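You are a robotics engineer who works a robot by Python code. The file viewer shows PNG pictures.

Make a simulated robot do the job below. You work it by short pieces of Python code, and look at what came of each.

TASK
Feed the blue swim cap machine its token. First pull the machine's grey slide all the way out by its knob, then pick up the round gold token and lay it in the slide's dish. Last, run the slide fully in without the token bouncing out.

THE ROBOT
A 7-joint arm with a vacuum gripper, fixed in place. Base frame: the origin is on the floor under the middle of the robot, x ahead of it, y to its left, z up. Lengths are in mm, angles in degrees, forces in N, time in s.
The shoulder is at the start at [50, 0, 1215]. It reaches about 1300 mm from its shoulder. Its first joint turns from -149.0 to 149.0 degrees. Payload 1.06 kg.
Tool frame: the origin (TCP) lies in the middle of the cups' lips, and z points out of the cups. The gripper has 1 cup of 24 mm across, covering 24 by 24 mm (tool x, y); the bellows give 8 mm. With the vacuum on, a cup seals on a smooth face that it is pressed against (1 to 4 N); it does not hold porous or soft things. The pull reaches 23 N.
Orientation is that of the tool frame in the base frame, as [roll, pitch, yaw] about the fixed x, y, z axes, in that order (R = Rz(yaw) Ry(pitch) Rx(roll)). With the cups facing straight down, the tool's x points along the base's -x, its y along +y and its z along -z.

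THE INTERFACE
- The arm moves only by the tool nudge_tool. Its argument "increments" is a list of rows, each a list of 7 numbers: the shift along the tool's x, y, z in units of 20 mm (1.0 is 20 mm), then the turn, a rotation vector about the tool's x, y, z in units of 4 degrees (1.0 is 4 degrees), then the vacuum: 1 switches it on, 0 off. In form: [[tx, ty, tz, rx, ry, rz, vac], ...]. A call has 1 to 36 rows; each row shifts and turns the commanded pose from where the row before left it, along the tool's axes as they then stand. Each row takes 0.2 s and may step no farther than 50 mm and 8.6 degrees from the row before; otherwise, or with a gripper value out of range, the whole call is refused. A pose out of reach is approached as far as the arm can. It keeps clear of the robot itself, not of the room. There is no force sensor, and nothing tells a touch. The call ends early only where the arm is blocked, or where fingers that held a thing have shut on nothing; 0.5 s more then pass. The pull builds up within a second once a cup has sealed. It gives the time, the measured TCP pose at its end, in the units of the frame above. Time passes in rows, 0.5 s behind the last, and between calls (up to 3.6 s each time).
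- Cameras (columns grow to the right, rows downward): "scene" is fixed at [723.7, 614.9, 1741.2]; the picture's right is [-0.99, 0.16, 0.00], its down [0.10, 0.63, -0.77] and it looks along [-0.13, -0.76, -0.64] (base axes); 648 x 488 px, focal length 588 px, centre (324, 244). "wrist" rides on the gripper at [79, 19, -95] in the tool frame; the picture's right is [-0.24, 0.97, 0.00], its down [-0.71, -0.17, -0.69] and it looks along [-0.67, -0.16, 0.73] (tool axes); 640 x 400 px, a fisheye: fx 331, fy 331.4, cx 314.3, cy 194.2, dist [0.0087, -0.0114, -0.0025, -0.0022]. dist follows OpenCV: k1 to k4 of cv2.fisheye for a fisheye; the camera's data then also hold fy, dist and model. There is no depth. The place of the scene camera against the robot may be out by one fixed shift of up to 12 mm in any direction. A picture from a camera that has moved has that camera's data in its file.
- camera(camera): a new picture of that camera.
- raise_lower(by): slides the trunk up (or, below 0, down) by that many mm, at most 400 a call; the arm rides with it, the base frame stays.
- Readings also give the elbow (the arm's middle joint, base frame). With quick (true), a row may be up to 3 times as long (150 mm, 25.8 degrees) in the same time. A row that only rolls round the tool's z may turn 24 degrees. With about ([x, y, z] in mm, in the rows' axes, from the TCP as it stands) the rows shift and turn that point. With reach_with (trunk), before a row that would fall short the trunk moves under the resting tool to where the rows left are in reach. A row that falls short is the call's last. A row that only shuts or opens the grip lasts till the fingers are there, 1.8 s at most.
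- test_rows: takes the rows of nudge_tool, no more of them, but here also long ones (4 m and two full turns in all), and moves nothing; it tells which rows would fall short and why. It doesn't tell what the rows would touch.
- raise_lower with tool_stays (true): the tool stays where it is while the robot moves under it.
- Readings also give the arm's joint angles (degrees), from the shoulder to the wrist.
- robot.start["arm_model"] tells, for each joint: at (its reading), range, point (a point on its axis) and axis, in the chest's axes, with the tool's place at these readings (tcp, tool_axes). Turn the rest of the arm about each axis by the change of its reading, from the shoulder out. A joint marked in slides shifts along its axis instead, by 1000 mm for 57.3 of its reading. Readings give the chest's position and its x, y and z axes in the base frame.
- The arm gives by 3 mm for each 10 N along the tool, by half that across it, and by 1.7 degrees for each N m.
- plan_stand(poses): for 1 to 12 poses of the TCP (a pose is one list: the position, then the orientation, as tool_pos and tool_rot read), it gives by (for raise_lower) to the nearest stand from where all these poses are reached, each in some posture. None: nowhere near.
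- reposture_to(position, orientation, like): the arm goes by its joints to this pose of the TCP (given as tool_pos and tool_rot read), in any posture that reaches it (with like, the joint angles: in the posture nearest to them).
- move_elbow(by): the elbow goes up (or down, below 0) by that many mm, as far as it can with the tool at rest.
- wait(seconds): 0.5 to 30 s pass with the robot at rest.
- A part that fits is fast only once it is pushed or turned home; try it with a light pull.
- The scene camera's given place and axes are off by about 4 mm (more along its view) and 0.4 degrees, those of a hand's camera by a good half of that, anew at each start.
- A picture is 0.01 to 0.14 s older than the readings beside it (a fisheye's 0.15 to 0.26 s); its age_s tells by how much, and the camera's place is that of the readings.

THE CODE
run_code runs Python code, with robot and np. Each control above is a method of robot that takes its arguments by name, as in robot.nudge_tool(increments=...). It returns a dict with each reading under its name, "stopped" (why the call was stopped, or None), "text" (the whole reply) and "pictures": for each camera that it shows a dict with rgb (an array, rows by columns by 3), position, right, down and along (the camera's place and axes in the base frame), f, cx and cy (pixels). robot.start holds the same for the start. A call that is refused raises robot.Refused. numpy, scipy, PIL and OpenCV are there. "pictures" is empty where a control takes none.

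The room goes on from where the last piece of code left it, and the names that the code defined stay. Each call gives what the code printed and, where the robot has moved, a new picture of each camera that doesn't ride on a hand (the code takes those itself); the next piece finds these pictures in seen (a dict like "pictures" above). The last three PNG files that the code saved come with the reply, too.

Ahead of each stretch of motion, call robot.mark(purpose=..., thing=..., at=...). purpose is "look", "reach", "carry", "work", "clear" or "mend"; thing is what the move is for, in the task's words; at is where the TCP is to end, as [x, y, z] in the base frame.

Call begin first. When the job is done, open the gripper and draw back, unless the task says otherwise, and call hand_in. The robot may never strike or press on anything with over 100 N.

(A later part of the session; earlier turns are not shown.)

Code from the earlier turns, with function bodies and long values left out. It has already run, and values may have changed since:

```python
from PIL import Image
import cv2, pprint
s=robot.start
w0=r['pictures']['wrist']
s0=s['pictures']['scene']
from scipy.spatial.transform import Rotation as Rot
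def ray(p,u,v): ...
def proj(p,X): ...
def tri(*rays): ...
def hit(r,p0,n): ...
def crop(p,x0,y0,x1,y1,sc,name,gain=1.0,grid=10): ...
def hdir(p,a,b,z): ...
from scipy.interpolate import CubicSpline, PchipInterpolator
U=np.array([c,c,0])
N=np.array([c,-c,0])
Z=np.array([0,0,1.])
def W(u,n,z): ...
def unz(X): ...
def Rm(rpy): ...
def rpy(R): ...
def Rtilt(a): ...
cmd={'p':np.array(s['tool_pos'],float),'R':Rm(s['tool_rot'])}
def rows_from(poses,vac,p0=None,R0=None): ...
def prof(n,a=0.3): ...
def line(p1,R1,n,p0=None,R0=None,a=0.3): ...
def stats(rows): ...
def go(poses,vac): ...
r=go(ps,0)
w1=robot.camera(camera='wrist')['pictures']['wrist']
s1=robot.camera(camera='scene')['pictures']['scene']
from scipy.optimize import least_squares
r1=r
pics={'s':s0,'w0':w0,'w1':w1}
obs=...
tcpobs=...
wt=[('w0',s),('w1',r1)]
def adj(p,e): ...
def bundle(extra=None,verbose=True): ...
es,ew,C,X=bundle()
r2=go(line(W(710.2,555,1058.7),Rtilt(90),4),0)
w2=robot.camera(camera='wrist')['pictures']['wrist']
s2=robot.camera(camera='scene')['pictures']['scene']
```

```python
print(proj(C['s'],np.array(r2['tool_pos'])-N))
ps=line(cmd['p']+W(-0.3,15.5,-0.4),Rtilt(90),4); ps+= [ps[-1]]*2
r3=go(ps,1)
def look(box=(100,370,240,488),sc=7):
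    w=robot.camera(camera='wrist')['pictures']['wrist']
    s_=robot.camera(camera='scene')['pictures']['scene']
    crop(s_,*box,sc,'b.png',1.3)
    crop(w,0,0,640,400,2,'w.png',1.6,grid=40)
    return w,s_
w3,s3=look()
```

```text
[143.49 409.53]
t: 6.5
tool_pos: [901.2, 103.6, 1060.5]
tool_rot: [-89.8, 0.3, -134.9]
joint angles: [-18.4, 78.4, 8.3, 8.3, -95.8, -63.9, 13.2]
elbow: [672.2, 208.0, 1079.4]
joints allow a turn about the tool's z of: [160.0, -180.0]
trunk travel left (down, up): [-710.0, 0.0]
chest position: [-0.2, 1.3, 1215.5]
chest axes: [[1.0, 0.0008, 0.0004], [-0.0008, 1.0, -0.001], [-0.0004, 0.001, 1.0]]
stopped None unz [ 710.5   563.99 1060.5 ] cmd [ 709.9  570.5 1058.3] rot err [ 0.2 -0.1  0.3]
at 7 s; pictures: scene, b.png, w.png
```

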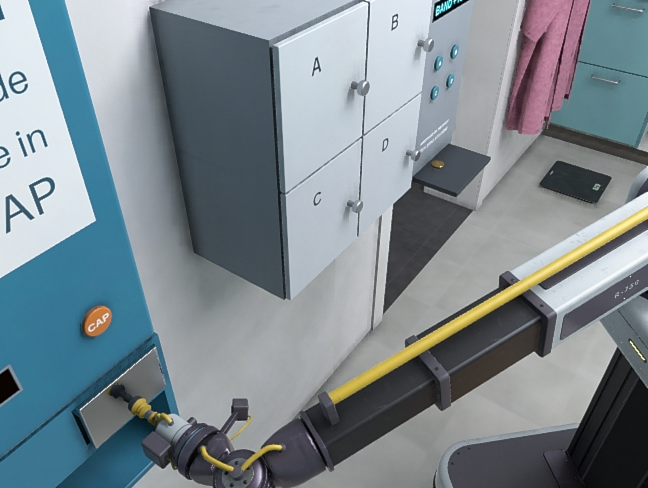

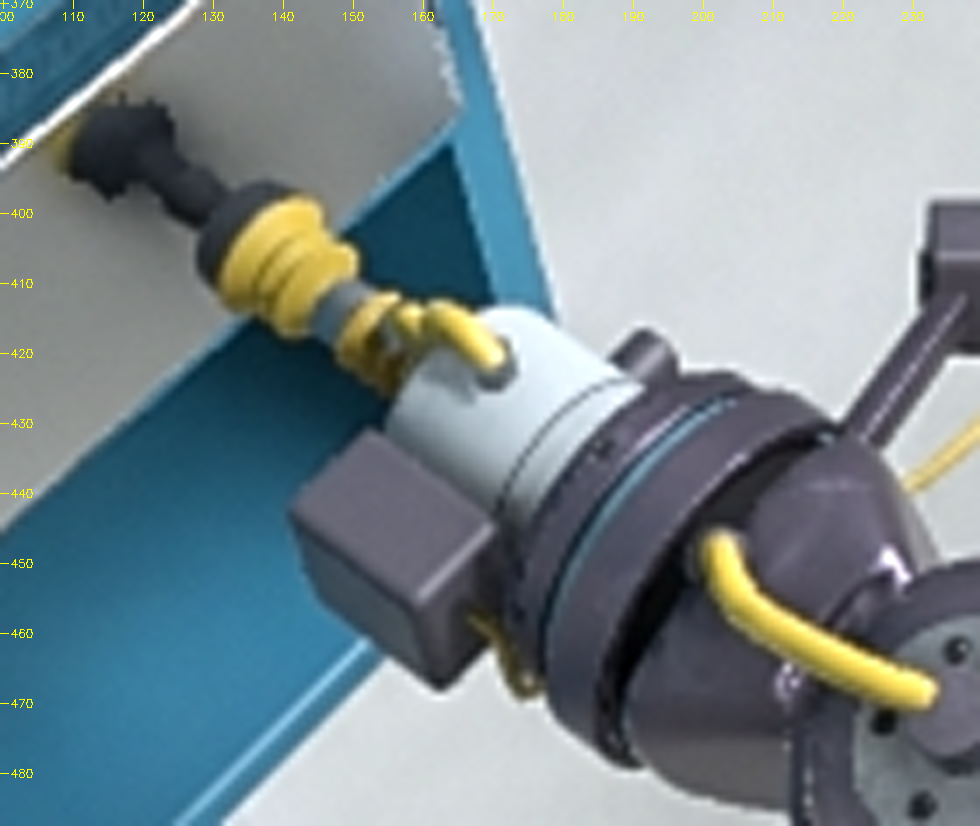

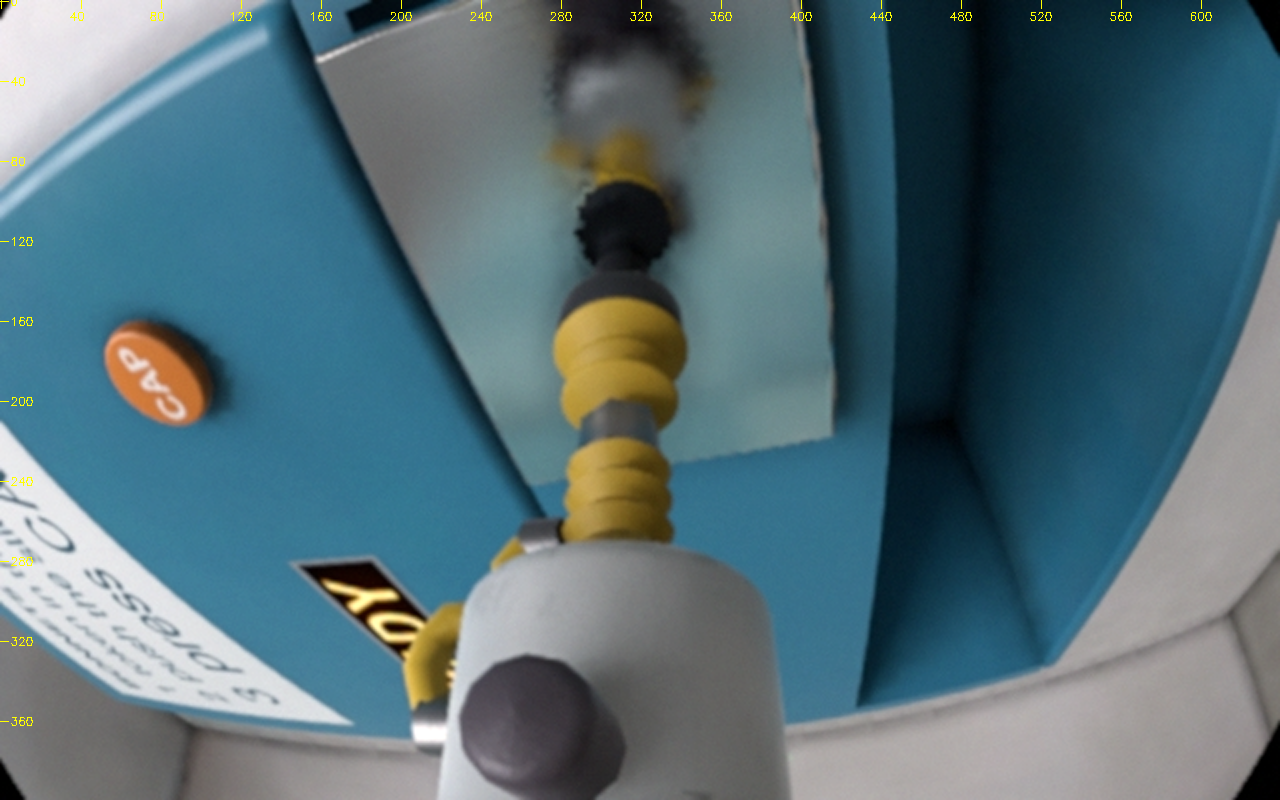

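```python
robot.mark(purpose='work',thing="grey slide",at=W(710.5,505,1060).tolist())
r4=go(line(cmd['p']+W(0,-62,0),Rtilt(90),8),1)
w4,s4=look((60,320,240,488),6)
```

```text
t: 8.5
tool_pos: [861.3, 143.1, 1059.4]
tool_rot: [-89.8, 0.2, -134.8]
joint angles: [-22.4, 78.0, 7.6, 7.6, -95.1, -67.8, 13.2]
elbow: [633.5, 245.7, 1080.8]
joints allow a turn about the tool's z of: [160.0, -180.0]
trunk travel left (down, up): [-710.0, 0.0]
chest position: [-0.5, 0.6, 1216.1]
chest axes: [[1.0, 0.0001, -0.0003], [-0.0001, 1.0, -0.0005], [0.0003, 0.0005, 1.0]]
stopped None unz [ 710.22  507.84 1059.4 ] cmd [ 709.9  508.5 1058.3] rot err [ 0.2 -0.2  0.2]
at 9 s; pictures: scene, b.png, w.png
```

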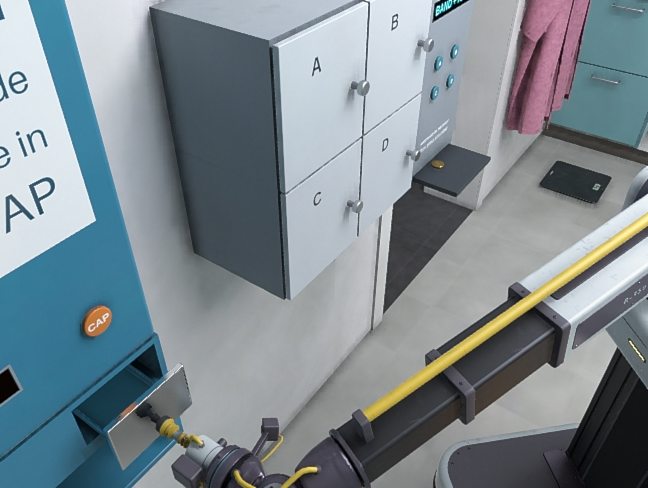

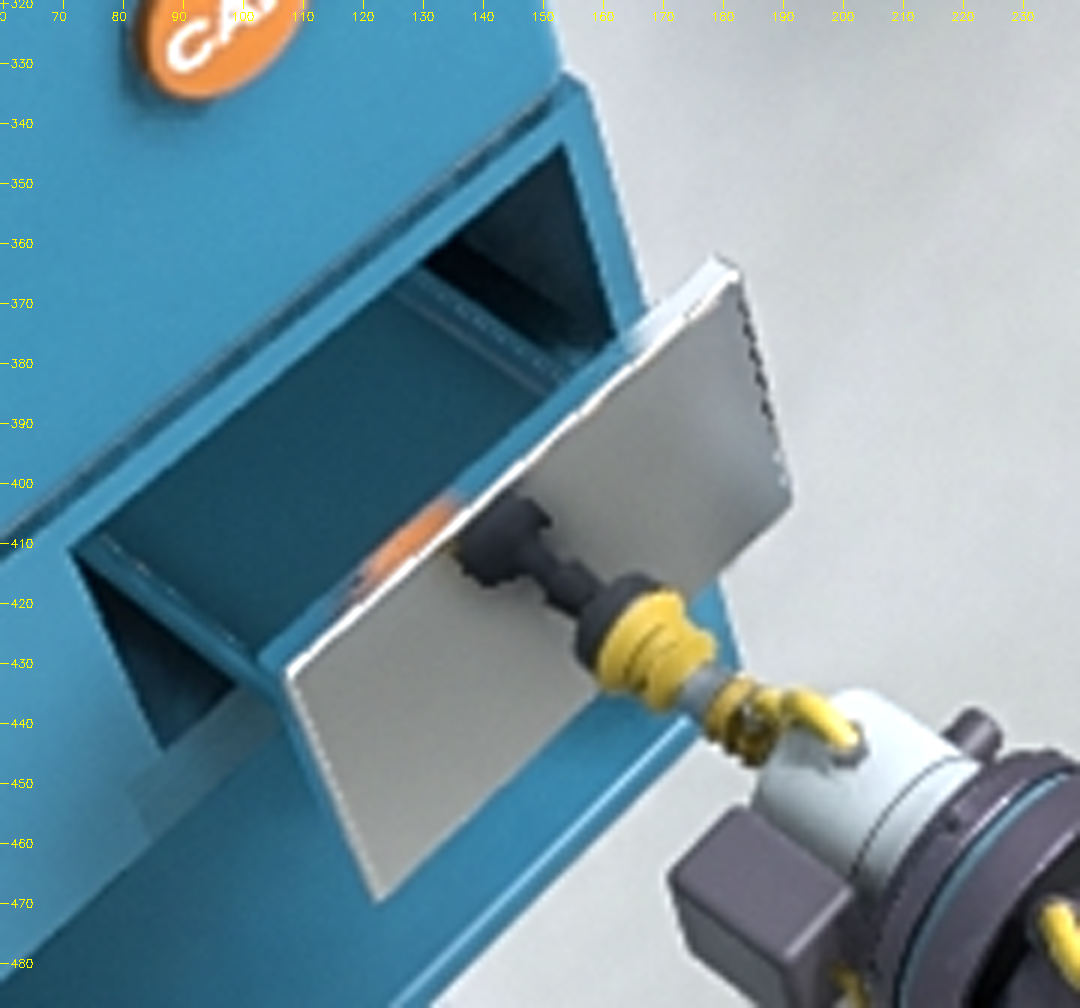

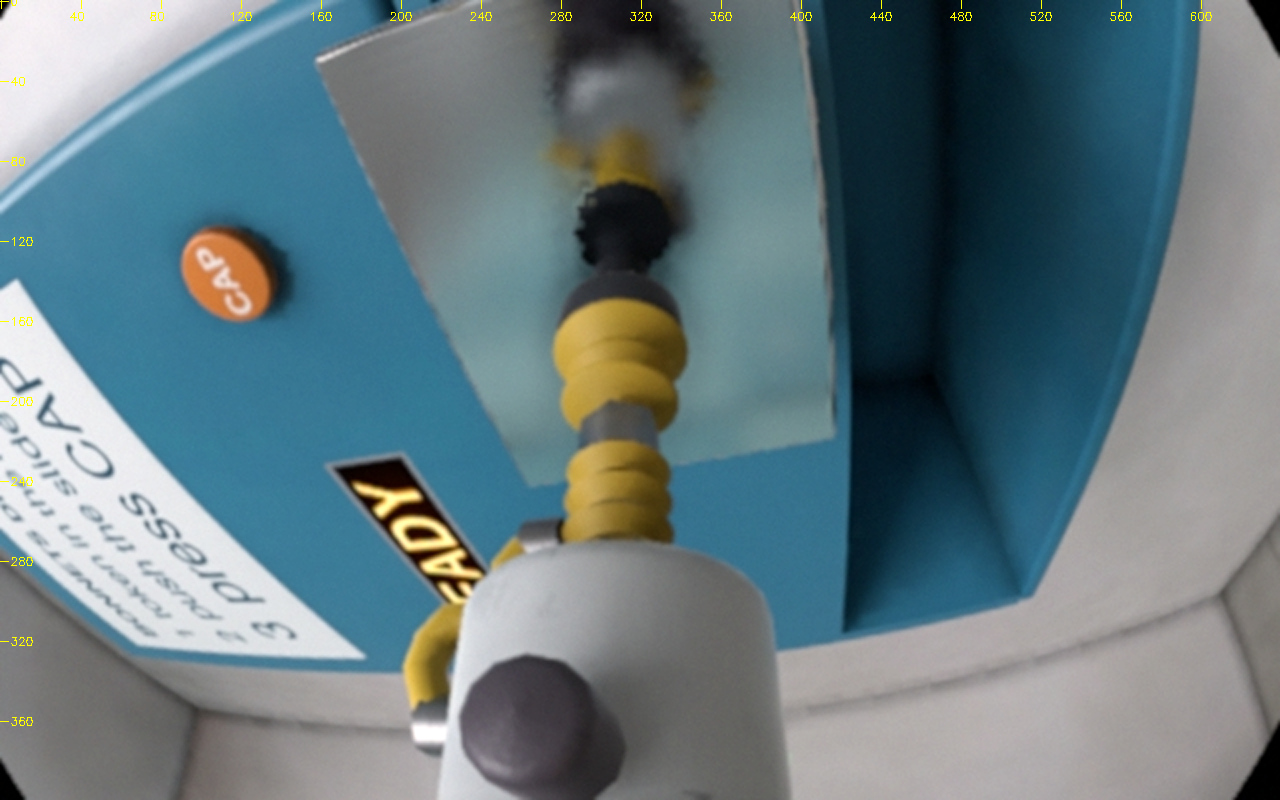

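```python
robot.mark(purpose='work',thing="grey slide",at=W(710.2,472,1059.5).tolist())
r5=go(line(cmd['p']+W(0,-36,0),Rtilt(90),6),1)
w5,s5=look((60,320,240,488),6)
```

```text
t: 10.1
tool_pos: [836.4, 169.2, 1059.5]
tool_rot: [-89.8, 0.2, -134.9]
joint angles: [-25.1, 77.8, 7.3, 7.3, -94.5, -70.5, 13.2]
elbow: [612.0, 260.6, 1080.9]
joints allow a turn about the tool's z of: [160.0, -180.0]
trunk travel left (down, up): [-710.0, 0.0]
chest position: [-0.5, 0.6, 1216.1]
chest axes: [[1.0, -0.0001, -0.0003], [0.0001, 1.0, -0.0004], [0.0003, 0.0004, 1.0]]
stopped None unz [ 711.07  471.78 1059.5 ] cmd [ 709.9  472.5 1058.3] rot err [ 0.2 -0.1  0.2]
at 10 s; pictures: scene, b.png, w.png
```

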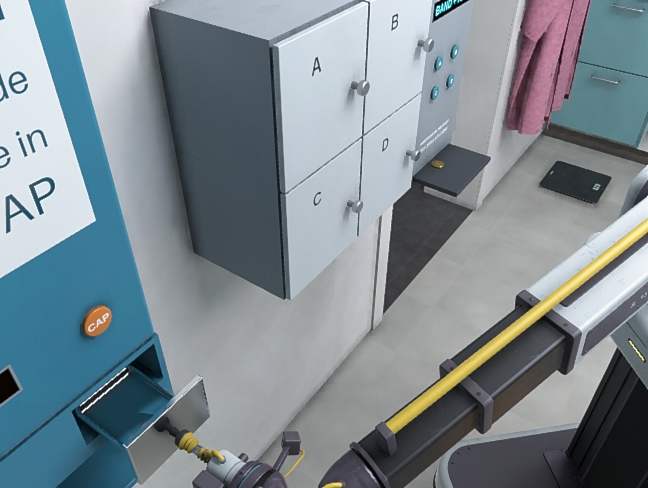

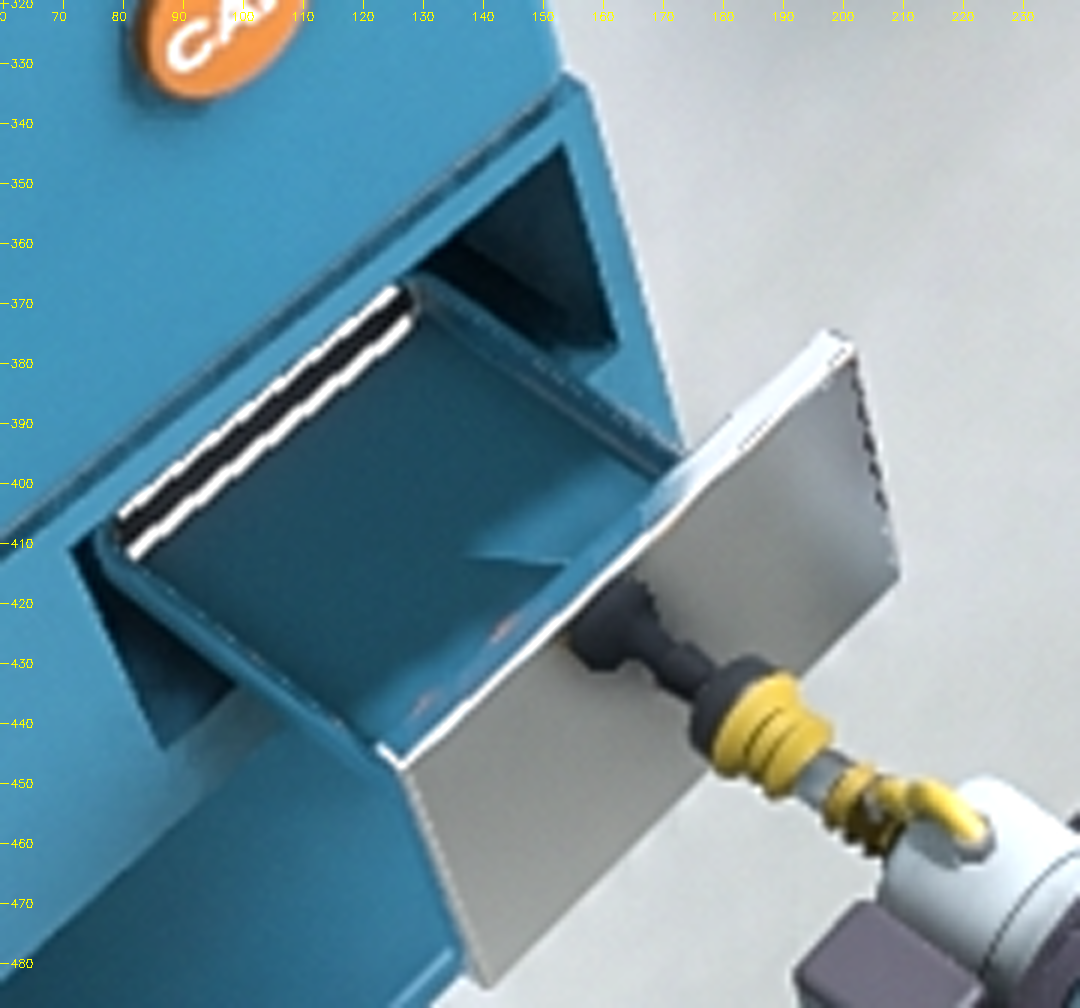

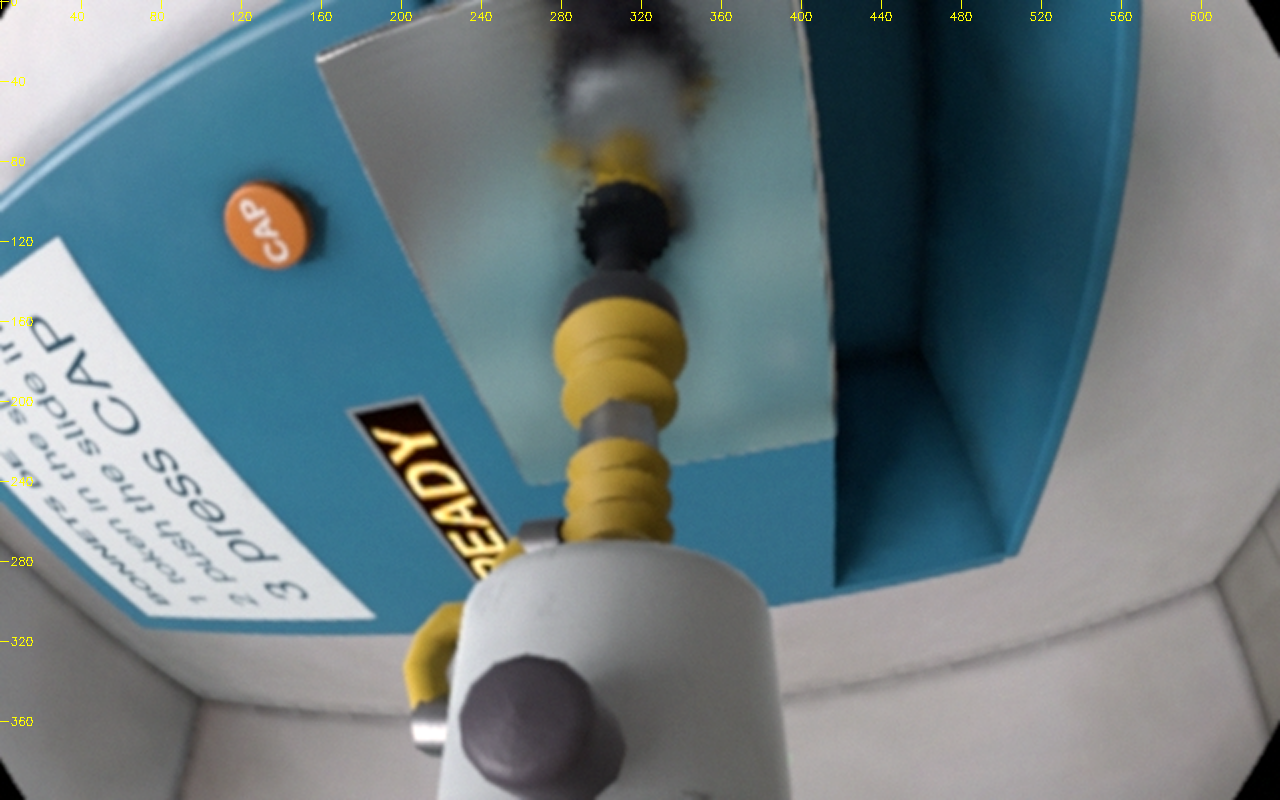

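```python
SC=C['s']
def sym(a,b,u0=710.4):
    from scipy.optimize import brentq
    g=lambda z:(unz(hit(ray(SC,*a),[0,0,z],Z)),unz(hit(ray(SC,*b),[0,0,z],Z)))
    z=brentq(lambda z:(g(z)[0][0]+g(z)[1][0])/2-u0,900,1200);return g(z)
print(sym((79.5,406),(127,367)));print(sym((81.5,412),(129,372.5)))
print('opening top',sym((71,411),(153.5,343)));print('opening bot',sym((86.5,445),(162.5,377.5)))
print('plate top',sym((126.5,447.5),(202,377.5)))
```

```text
(array([ 752.75,  642.64, 1041.65]), array([ 668.05,  642.6 , 1041.65]))
(array([ 753.34,  643.23, 1027.5 ]), array([ 667.46,  643.24, 1027.5 ]))
opening top (array([ 780.28,  599.45, 1098.59]), array([ 640.52,  600.04, 1098.59]))
opening bot (array([ 780.2 ,  600.25, 1018.69]), array([ 640.6 ,  601.21, 1018.69]))
plate top (array([ 774.6 ,  497.51, 1102.89]), array([ 646.2 ,  497.24, 1102.89]))
at 10 s; pictures: none, as the robot has not moved
```

```python
robot.mark(purpose='work',thing="grey slide",at=W(710.5,430,1059.5).tolist())
for d in (20,14,14):
    r6=go(line(cmd['p']+W(0,-d,0),Rtilt(90),3,a=0.15),1)
    lag=unz(r6['tool_pos'])[1]-unz(cmd['p'])[1]
    print('LAG',lag)
    if lag>0.6 or r6['stopped'] or r6['chest position'][0]>0.1: break
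w6,s6=look((60,320,260,488),5)
```

```text
t: 11.0
tool_pos: [822.0, 182.5, 1059.9]
tool_rot: [-89.8, 0.2, -134.9]
joint angles: [-26.6, 77.7, 7.1, 7.1, -94.2, -71.9, 13.2]
elbow: [600.4, 273.3, 1080.7]
joints allow a turn about the tool's z of: [160.0, -180.0]
trunk travel left (down, up): [-710.0, 0.0]
chest position: [-0.2, 0.4, 1216.2]
chest axes: [[1.0, -0.0001, -0.0005], [0.0001, 1.0, -0.0003], [0.0005, 0.0003, 1.0]]
stopped None unz [ 710.29  452.19 1059.9 ] cmd [ 709.9  452.5 1058.3] rot err [ 0.2 -0.1  0.2]
LAG -0.3052134312028443
t: 12.3
tool_pos: [810.0, 195.6, 1060.2]
tool_rot: [-89.8, 0.1, -134.5]
joint angles: [-27.9, 77.6, 6.9, 6.9, -94.0, -72.9, 13.2]
elbow: [587.5, 283.9, 1081.4]
joints allow a turn about the tool's z of: [160.0, -180.0]
trunk travel left (down, up): [-710.0, 0.0]
chest position: [0.2, -0.2, 1215.4]
chest axes: [[1.0, 0.0025, -0.0004], [-0.0025, 1.0, 0.0003], [0.0004, -0.0003, 1.0]]
stopped None unz [ 711.07  434.45 1060.2 ] cmd [ 709.9  438.5 1058.3] rot err [ 0.2 -0.5  0.1]
LAG -4.053593638985149
at 12 s; pictures: scene, b.png, w.png
```

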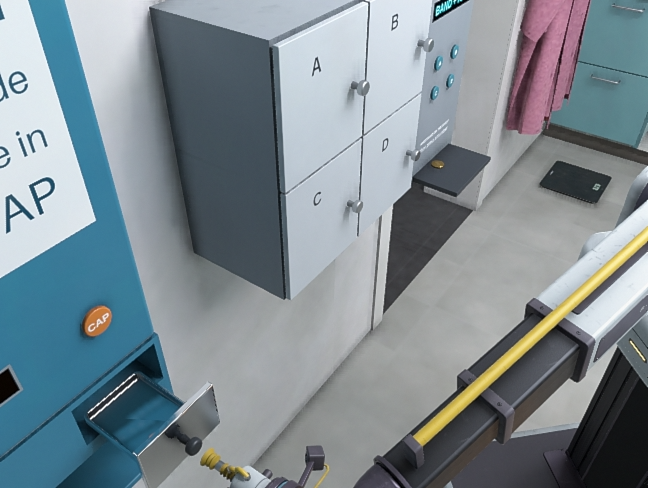

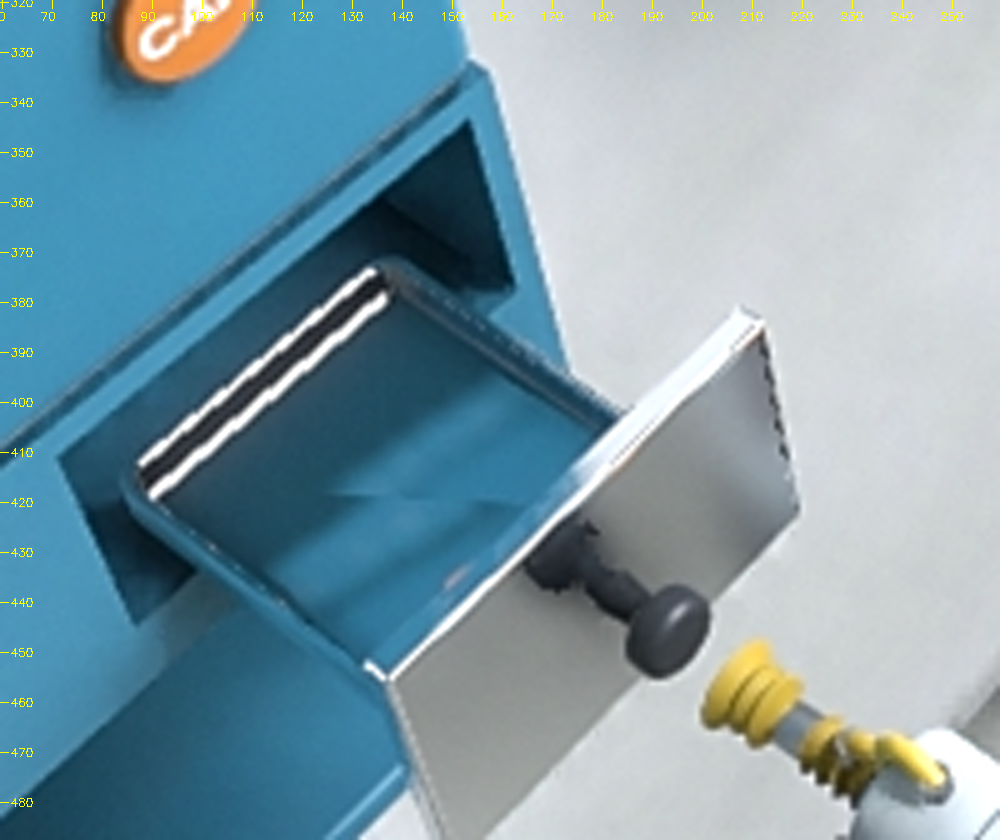

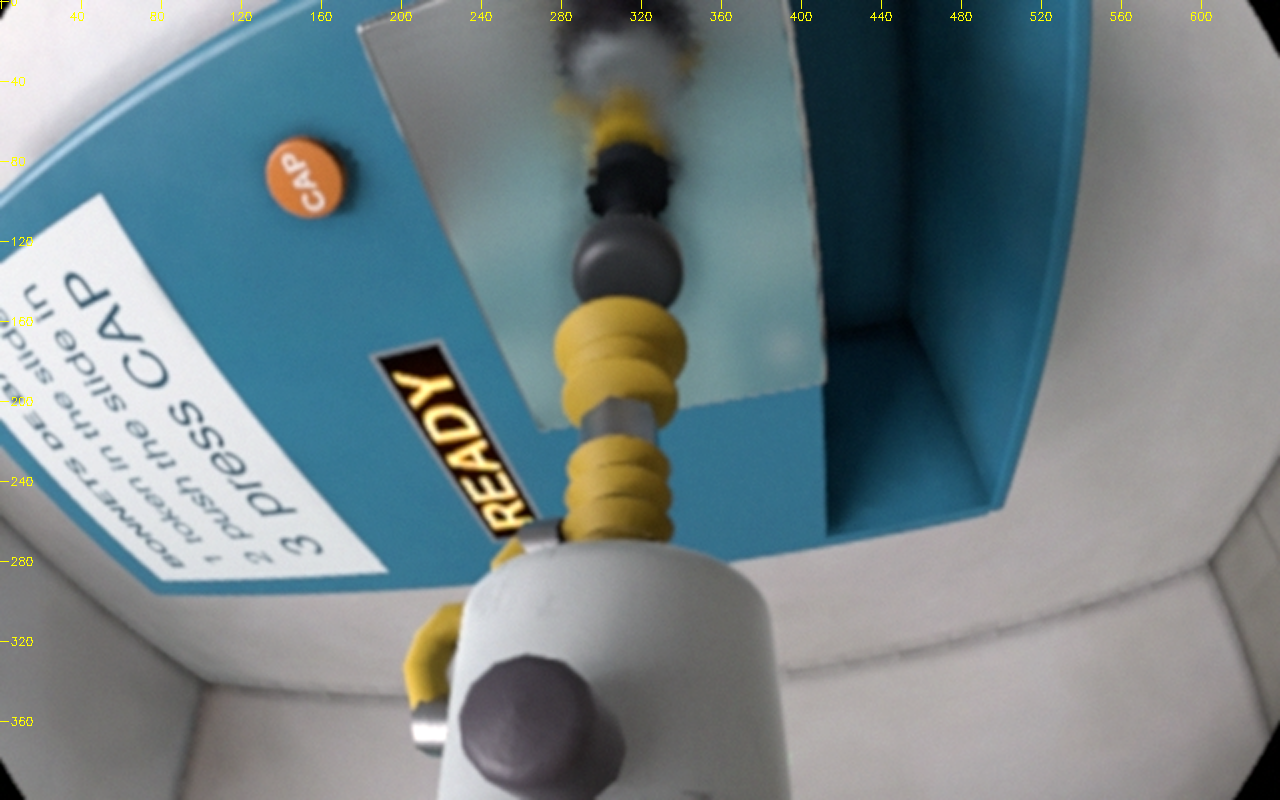

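```python
crop(s6,160,415,230,475,14,'a.png',1.4)
def track(a,b,box,guess,rad=5):
    x0,y0,x1,y1=box; k=8
    up=lambda im:cv2.resize(im.astype(np.float32),None,fx=k,fy=k,interpolation=cv2.INTER_CUBIC)
    T=up(a['rgb'][y0:y1,x0:x1]); gx,gy=guess
    I=up(b['rgb'][y0+gy-rad:y1+gy+rad,x0+gx-rad:x1+gx+rad])
    m=cv2.matchTemplate(I,T,cv2.TM_CCOEFF_NORMED);_,v,_,l=cv2.minMaxLoc(m)
    return np.array([gx-rad+l[0]/k,gy-rad+l[1]/k]),v
def edge_n(p,n0):
    # bright top edge of the plate
    from scipy.ndimage import map_coordinates
    g=p['rgb'].astype(float).min(axis=2); ns=np.arange(n0-10,n0+10,.1); sc=[]
    for n in ns:
        uv=np.array([proj(SC,W(u,n,1103)) for u in np.arange(700,768,1.)])
        sc.append(map_coordinates(g,[uv[:,1],uv[:,0]],order=1).mean())
    return ns[np.argmax(sc)],max(sc)
for nm,p,n0 in (('s0',s0,588),('s3',s3,588),('s4',s4,532),('s5',s5,496),('s6',s6,478)): print(nm,edge_n(p,n0))
w6b=robot.camera(camera='wrist');print(w6b['text'])
print(unz(hit(ray(adj(w6,ew),179,13.5),W(646.7,0,0),U)),unz(hit(ray(adj(w6,ew),412.5,190.5),W(774,0,0),U)))
print(unz(hit(ray(adj(w5,ew),158,29),W(646.7,0,0),U)),unz(hit(ray(adj(w5,ew),417,219),W(774,0,0),U)))
```

```text
s0 (np.float64(588.7000000000024), np.float64(197.30396527961332))
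s3 (np.float64(588.8000000000025), np.float64(188.32007515556754))
s4 (np.float64(533.7000000000027), np.float64(192.22663186263625))
s5 (np.float64(497.60000000000264), np.float64(196.9442717566524))
s6 (np.float64(478.70000000000243), np.float64(197.9335116533815))
taken
[ 646.7   516.11 1119.81] [ 774.    482.31 1014.88]
[ 646.7   507.66 1109.71] [ 774.    496.83 1015.96]
at 12 s; pictures: a.png
```

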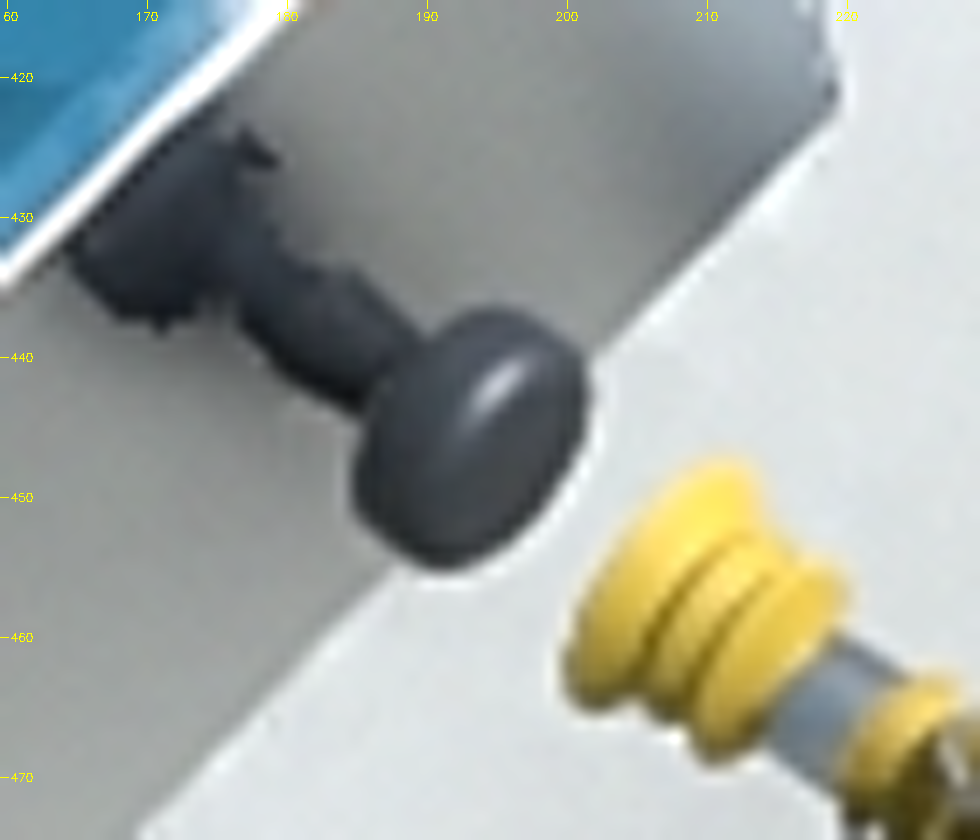

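```python
crop(s6,400,130,500,205,11,'a.png',1.5)
for nm,uv in dict(c1=(413,177),c2=(448.5,143.5),bA=(439.5,62.5),bB=(455,51.5),bC=(435,92.5),bD=(451,80.5),edge=(471,10)).items():
    print(nm,unz(hit(ray(SC,*uv),W(0,600 if nm[0]!='b' else 594,0),N)))
zt=hit(ray(SC,413,177),W(0,600,0),N)[2]
for nm,uv in dict(c1=(413,177),c2=(448.5,143.5),c3=(456.5,193),c4=(490,157)).items(): print(nm,unz(hit(ray(SC,*uv),Z*zt,Z)))
for t in (2,4,6): print('token',t,unz(hit(ray(SC,437.5,163.3),Z*(zt+t),Z)))
T0=hit(ray(SC,437.5,163.3),Z*(zt+4),Z)
print('dia',13/587.6*((T0-SC['position'])@SC['along']))
print('locker bottom',unz(hit(ray(SC,290,299),W(0,586,0),N)),unz(hit(ray(SC,411,187),W(0,586,0),N)),'body',unz(hit(ray(SC,284,297),W(0,600,0),N)))
for nm,uv in dict(A=(363,88),B=(429,45),C=(358,206),D=(417,155)).items(): print(nm,unz(hit(ray(SC,*uv),W(0,560,0),N)))
```

```text
c1 [-157.51  600.    959.24]
c2 [-350.91  600.    962.03]
bA [-211.48  594.   1231.54]
bB [-289.1   594.   1231.54]
bC [-208.45  594.   1162.12]
bD [-290.71  594.   1161.14]
edge [-361.04  600.   1304.12]
c1 [-157.51  600.    959.24]
c2 [-355.57  601.86  959.24]
c3 [-156.59  483.53  959.24]
c4 [-355.23  484.59  959.24]
token 2 [-246.16  578.94  961.24]
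token 4 [-243.1   577.66  963.24]
token 6 [-240.03  576.39  965.24]
dia 32.661980940779465
locker bottom [348.07 586.   958.49] [-123.09  586.    954.3 ] body [348.79 600.   956.31]
A [ 162.22  560.   1320.44]
B [ -74.86  560.   1320.32]
C [ 160.03  560.   1075.42]
D [ -79.64  560.   1073.06]
at 12 s; pictures: a.png
```

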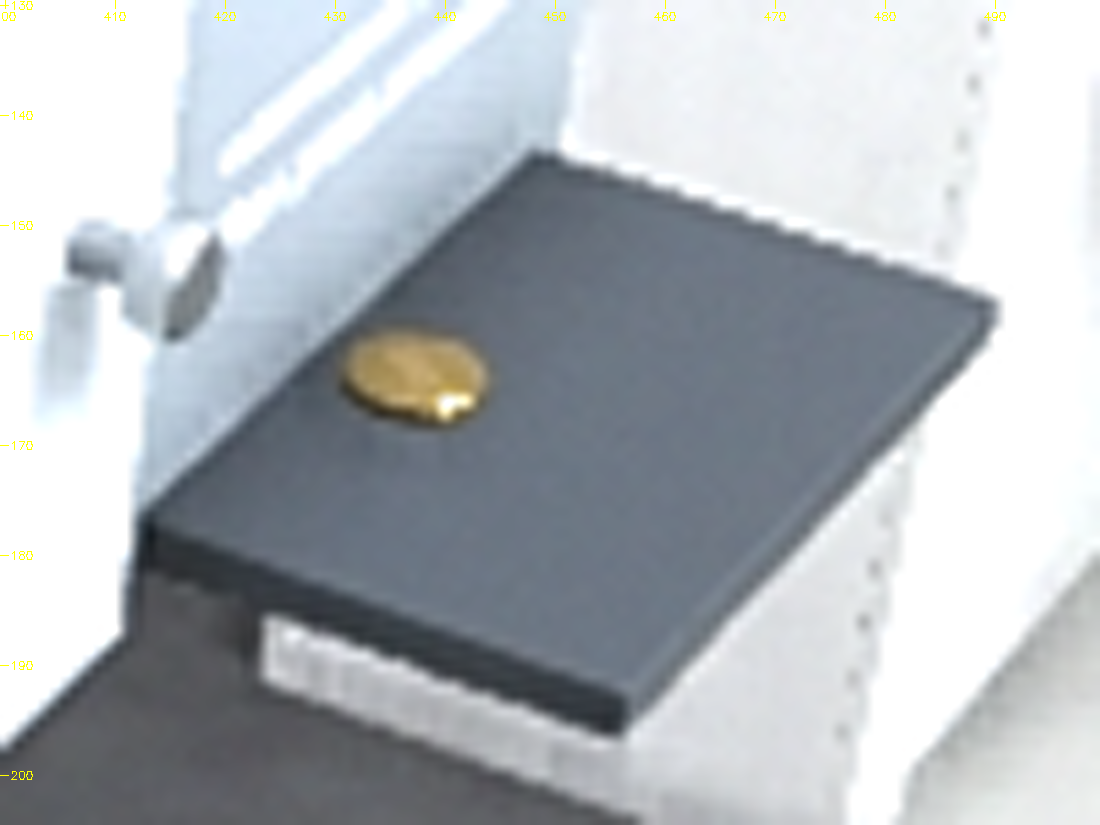

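```python
SH=np.array([50.5,0,1215.8])
def body(p,R):
    wc=p-193*R[:,2]; a=wc-SH; L=np.linalg.norm(a); a/=L
    b=np.cross(a,R[:,2]); b/=np.linalg.norm(b)   # plain-cap side
    th=np.linspace(0,2*np.pi,36,endpoint=False)
    def ring(c_,ax,r_):
        e1=np.cross(ax,[.3,.5,.81]);e1/=np.linalg.norm(e1);e2=np.cross(ax,e1)
        return c_+r_*(np.outer(np.cos(th),e1)+np.outer(np.sin(th),e2))
    parts={'wrist':np.vstack([ring(wc+b*h,b,r_) for h,r_ in ((-42,10),(-30,30),(-24,35),(0,35),(24,35),(30,30))]),
     'flange':np.vstack([ring(p-R[:,2]*h,R[:,2],r_) for h,r_ in ((100,31),(128,33))]),
     'body':np.vstack([ring(p-R[:,2]*h,R[:,2],r_) for h,r_ in ((55,19),(95,19))]),
     'hose':np.array([p+R@np.array(v) for v in ((0,-27,-50),(0,-27,-65),(0,-15,-38),(0,36,-100),(0,28,-88))]),
     'box':np.array([p+R@np.array([x,y,z]) for x in(-19,-40) for y in(-13,13) for z in(-55,-95)]),
     'cam':np.array([p+R@(np.array([86,21,-102])+[x,y,z]) for x in(-16,16) for y in(-14,14) for z in(-16,16)]),
     'cup':ring(p,R[:,2],12)}
    return parts,L
def overlay(pic,rr,box,sc,name):
    x0,y0,x1,y1=box
    im=cv2.resize(np.clip(pic['rgb'][y0:y1,x0:x1]*1.3,0,255).astype(np.uint8),None,fx=sc,fy=sc,interpolation=cv2.INTER_CUBIC)
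    for k,v in body(np.array(rr['tool_pos']),Rm(rr['tool_rot']))[0].items():
        for q in v:
            uv=(proj(SC,q)-[x0,y0]+.5)*sc; cv2.circle(im,(int(uv[0]),int(uv[1])),2,(255,0,0),-1)
    Image.fromarray(im).save(name)
overlay(s0,s,(310,25,440,195),5,'a.png');overlay(s3,r3,(120,380,300,488),6,'b.png')
def spline(way,n,a=0.2,wrot=5.0):
    way=np.array(way,float); d=np.diff(way,axis=0)
    t=np.r_[0,np.cumsum(np.maximum(np.linalg.norm(d[:,:3],axis=1),wrot*np.abs(d[:,3])))];t/=t[-1]
    f=PchipInterpolator(t,way)
    return [(W(*f(x)[:3]),Rtilt(f(x)[3])) for x in prof(n,a)]
obst={'doors':((-125,350),(586,850),(955,1480)),'panel':((-362,-125),(600,850),(945,1480)),'shelf':((-356,-156),(484,600),(947,959)),
 'machine':((630,1000),(598,850),(850,1700)),'CAP':((690,730),(592,600),(1190,1230)),'plate':((646,775),(478,486),(1015,1104)),'knob':((698,723),(454,478),(1047,1072))}
for nm,(u,z) in dict(kA=(160,1320),kB=(-77,1320),kC=(160,1074),kD=(-77,1074)).items(): obst[nm]=((u-14,u+14),(560,586),(z-14,z+14))
for nm,(u,z) in dict(bA=(-210,1231),bB=(-290,1231),bC=(-210,1161),bD=(-290,1161)).items(): obst[nm]=((u-16,u+16),(592,600),(z-16,z+16))
def clear(p,R):
    parts,L=body(p,R);out=[]
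    for k,v in parts.items():
        q=v@np.column_stack([U,N,Z])
        for o,bx in obst.items():
            bx=np.array(bx);d=np.linalg.norm(np.maximum(0,np.maximum(bx[:,0]-q,q-bx[:,1])),axis=1).min();out.append((round(float(d),1),k,o))
    return round(L),sorted(out)[:2]
way=[[*unz(cmd['p']),90],[600,432,1059,68],[400,462,1062,26],[250,490,1066,4],[160,508,1067,0],[35,523,1067,0],[-78,524,1064,3],[-180,538,1046,10],[-243,556,1012,14]]
ps=spline(way,28)
for p,R in ps: print(unz(p),clear(p,R))
rows=rows_from(ps,0);stats(rows);print(robot.test_rows(increments=rows)['text'])
```

```text
[ 704.03  437.78 1058.32] (717, [(16.0, 'cup', 'knob'), (40.0, 'cup', 'plate')])
[ 687.07  435.96 1058.4 ] (698, [(17.5, 'cup', 'knob'), (41.1, 'cup', 'plate')])
[ 660.48  433.84 1058.55] (670, [(32.5, 'cup', 'knob'), (42.1, 'cup', 'plate')])
[ 626.58  432.34 1058.78] (636, [(44.6, 'cup', 'plate'), (63.2, 'cup', 'knob')])
[ 588.36  432.18 1059.11] (600, [(64.0, 'cup', 'plate'), (92.2, 'box', 'plate')])
[ 549.07  435.14 1059.54] (568, [(94.8, 'cup', 'plate'), (99.8, 'box', 'plate')])
[ 510.23  440.88 1060.07] (542, [(118.4, 'box', 'plate'), (129.0, 'cup', 'plate')])
[ 471.56  448.23 1060.69] (523, [(145.5, 'box', 'plate'), (165.0, 'cup', 'plate')])
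[ 432.69  456.03 1061.38] (509, [(143.3, 'cup', 'doors'), (157.1, 'hose', 'doors')])
[ 393.23  463.14 1062.14] (498, [(119.2, 'cup', 'doors'), (126.9, 'hose', 'doors')])
[ 353.14  470.25 1063.21] (493, [(104.4, 'cup', 'doors'), (105.3, 'hose', 'doors')])
[ 312.7   477.85 1064.46] (492, [(91.3, 'hose', 'doors'), (96.4, 'cup', 'doors')])
[ 272.21  485.69 1065.57] (493, [(77.9, 'wrist', 'doors'), (78.6, 'hose', 'doors')])
[ 231.91  493.68 1066.28] (491, [(60.2, 'wrist', 'doors'), (64.5, 'wrist', 'kA')])
[ 191.75  502.24 1066.83] (492, [(36.2, 'wrist', 'kA'), (45.2, 'wrist', 'doors')])
[ 151.4   509.33 1067.  ] (490, [(32.3, 'wrist', 'kA'), (37.0, 'wrist', 'doors')])
[ 110.77  515.71 1067.  ] (488, [(32.1, 'wrist', 'doors'), (32.6, 'wrist', 'kA')])
[  69.98  520.91 1067.  ] (488, [(28.5, 'wrist', 'doors'), (32.2, 'flange', 'doors')])
[  29.11  523.09 1066.99] (489, [(27.6, 'wrist', 'doors'), (30.0, 'flange', 'doors')])
[ -12.    523.44 1066.41] (490, [(27.8, 'wrist', 'doors'), (31.1, 'flange', 'doors')])
[ -53.1   523.69 1065.08] (491, [(25.7, 'cup', 'kD'), (29.2, 'hose', 'kD')])
[ -93.83  524.71 1062.87] (495, [(23.5, 'cup', 'kD'), (26.8, 'hose', 'kD')])
[-134.59  529.64 1056.9 ] (503, [(34.7, 'box', 'kD'), (36.5, 'hose', 'doors')])
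[-171.99  536.45 1048.21] (513, [(44.7, 'flange', 'bC'), (45.1, 'hose', 'panel')])
[-202.41  543.15 1037.28] (526, [(38.5, 'flange', 'bC'), (40.3, 'hose', 'panel')])
[-224.8   549.76 1024.51] (538, [(35.1, 'hose', 'panel'), (38.0, 'flange', 'bC')])
[-238.45  554.38 1015.25] (547, [(31.3, 'hose', 'panel'), (34.0, 'cup', 'panel')])
[-243.  556. 1012.] (550, [(29.9, 'hose', 'panel'), (32.4, 'cup', 'panel')])
rows 28 max step 41.484421175617705 max turn 8.65483701110145
every row is in reach
at 12 s; pictures: scene, a.png, b.png
```

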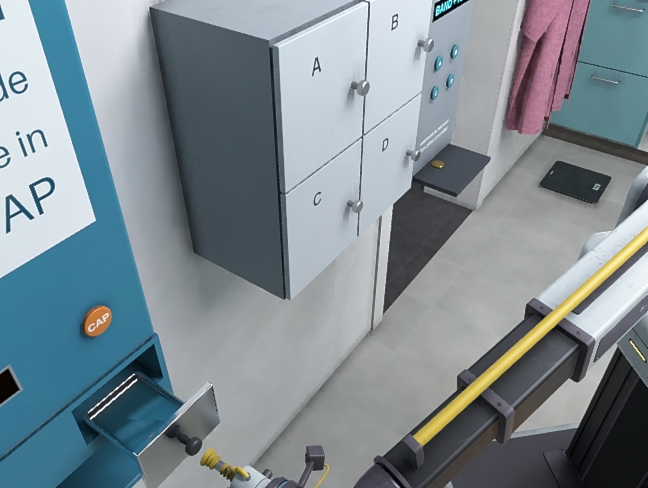

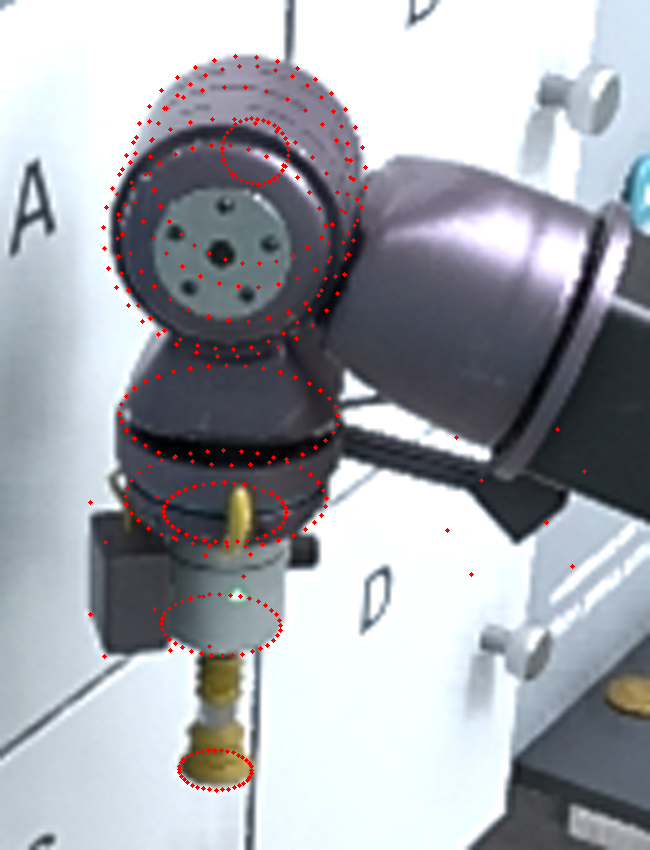

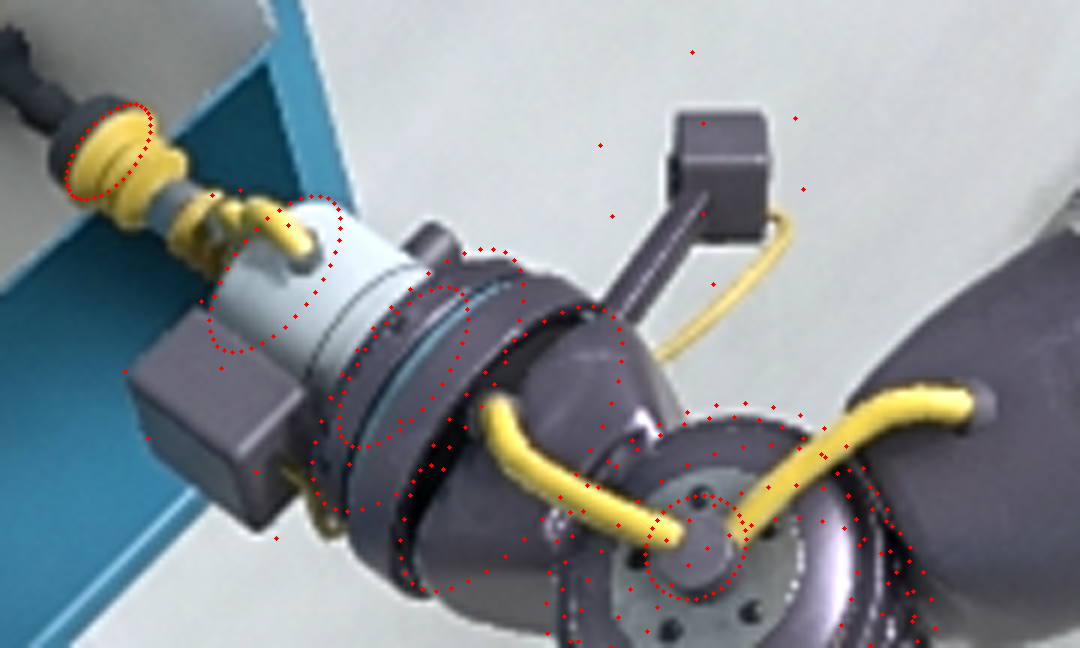

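```python
ps=spline(way,30);stats(rows_from(ps,0))
robot.mark(purpose='reach',thing="round gold token",at=W(-243,576,963).tolist())
r7=go(ps,0)
w7,s7=look((390,20,540,210),5)
```

```text
rows 30 max step 38.50423354996504 max turn 8.0615062951932
t: 18.7
tool_pos: [222.3, -565.0, 1013.3]
tool_rot: [-165.9, 0.2, -134.7]
joint angles: [75.5, 88.5, 2.0, 2.0, 7.5, -76.6, -121.7]
elbow: [163.0, -435.1, 1204.8]
joints allow a turn about the tool's z of: [290.0, -50.0]
trunk travel left (down, up): [-710.0, 0.0]
chest position: [-0.0, 0.1, 1215.4]
chest axes: [[1.0, 0.0, 0.0], [0.0, 1.0, 0.0], [0.0, 0.0, 1.0]]
stopped None unz [-242.33  556.71 1013.3 ] cmd [-243.  556. 1012.] rot err [ 0.1  -0.27 -0.24]
at 19 s; pictures: scene, b.png, w.png
```

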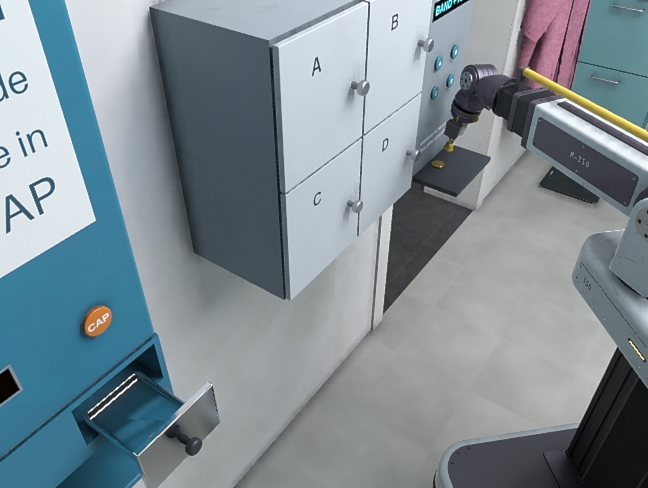

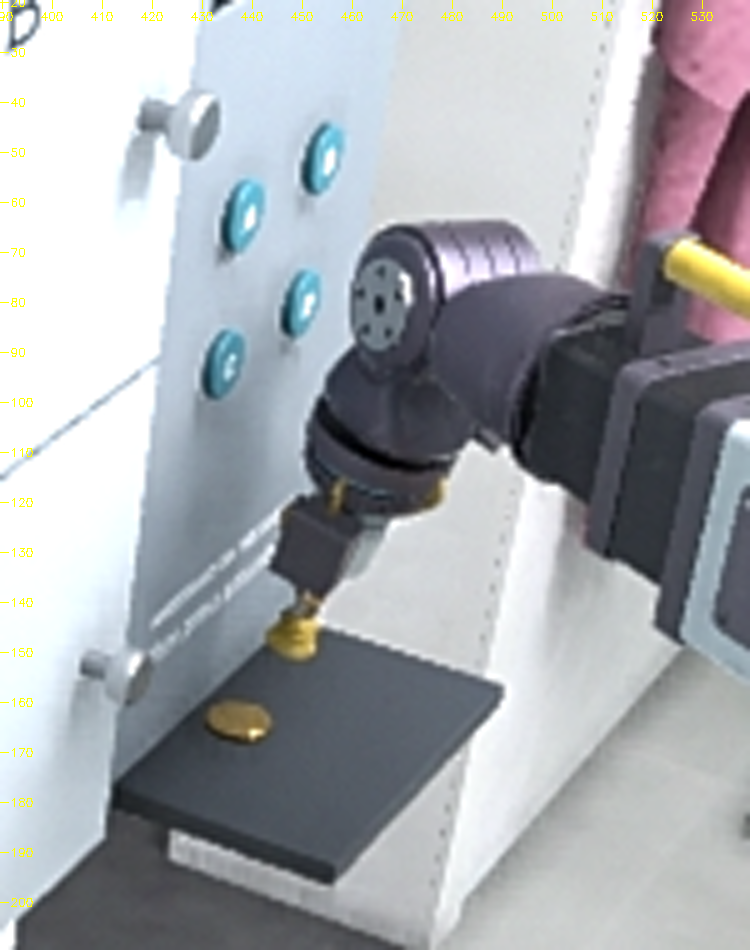

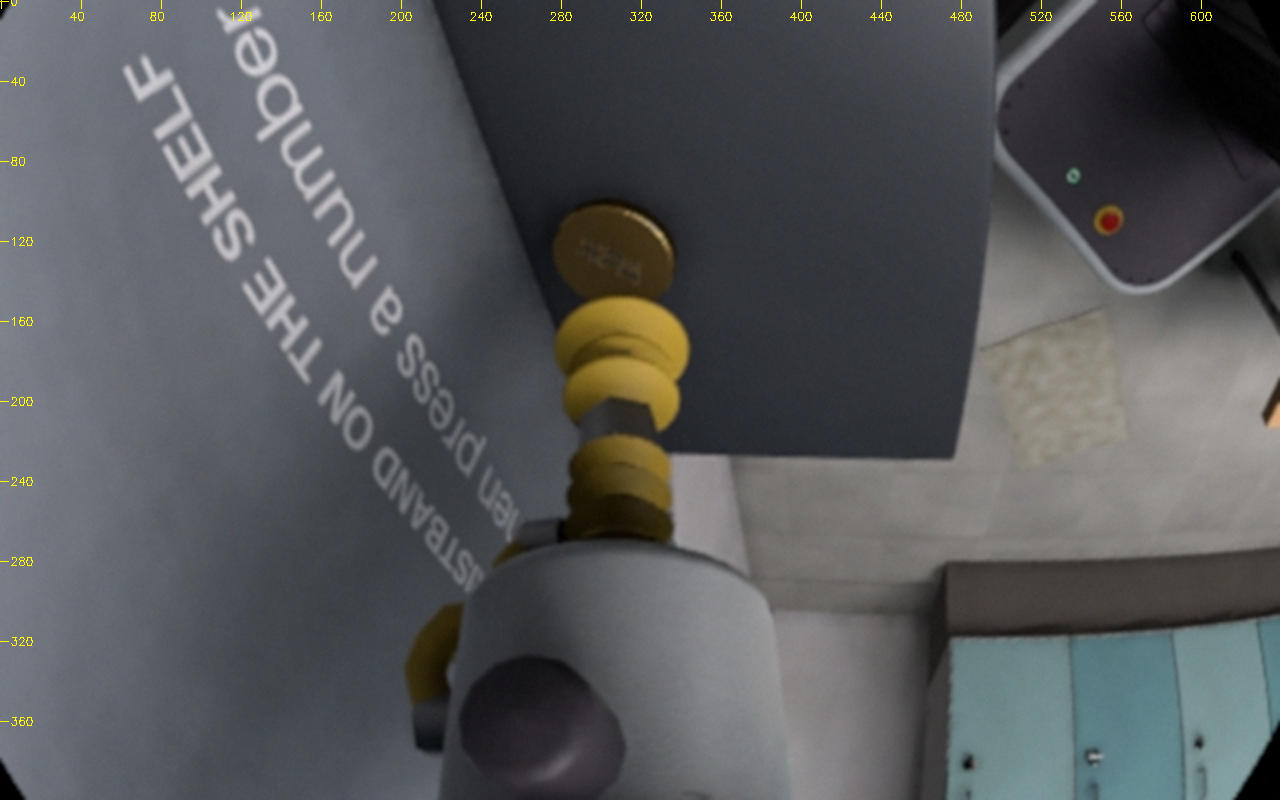

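```python
crop(w7,250,85,360,200,8,'a.png',2.2)
crop(s7,420,130,475,180,16,'b.png',1.4)
print(proj(SC,np.array(r7['tool_pos'])-Rm(r7['tool_rot'])[:,2]))
```

```text
[447.78 148.2 ]
at 19 s; pictures: a.png, b.png
```

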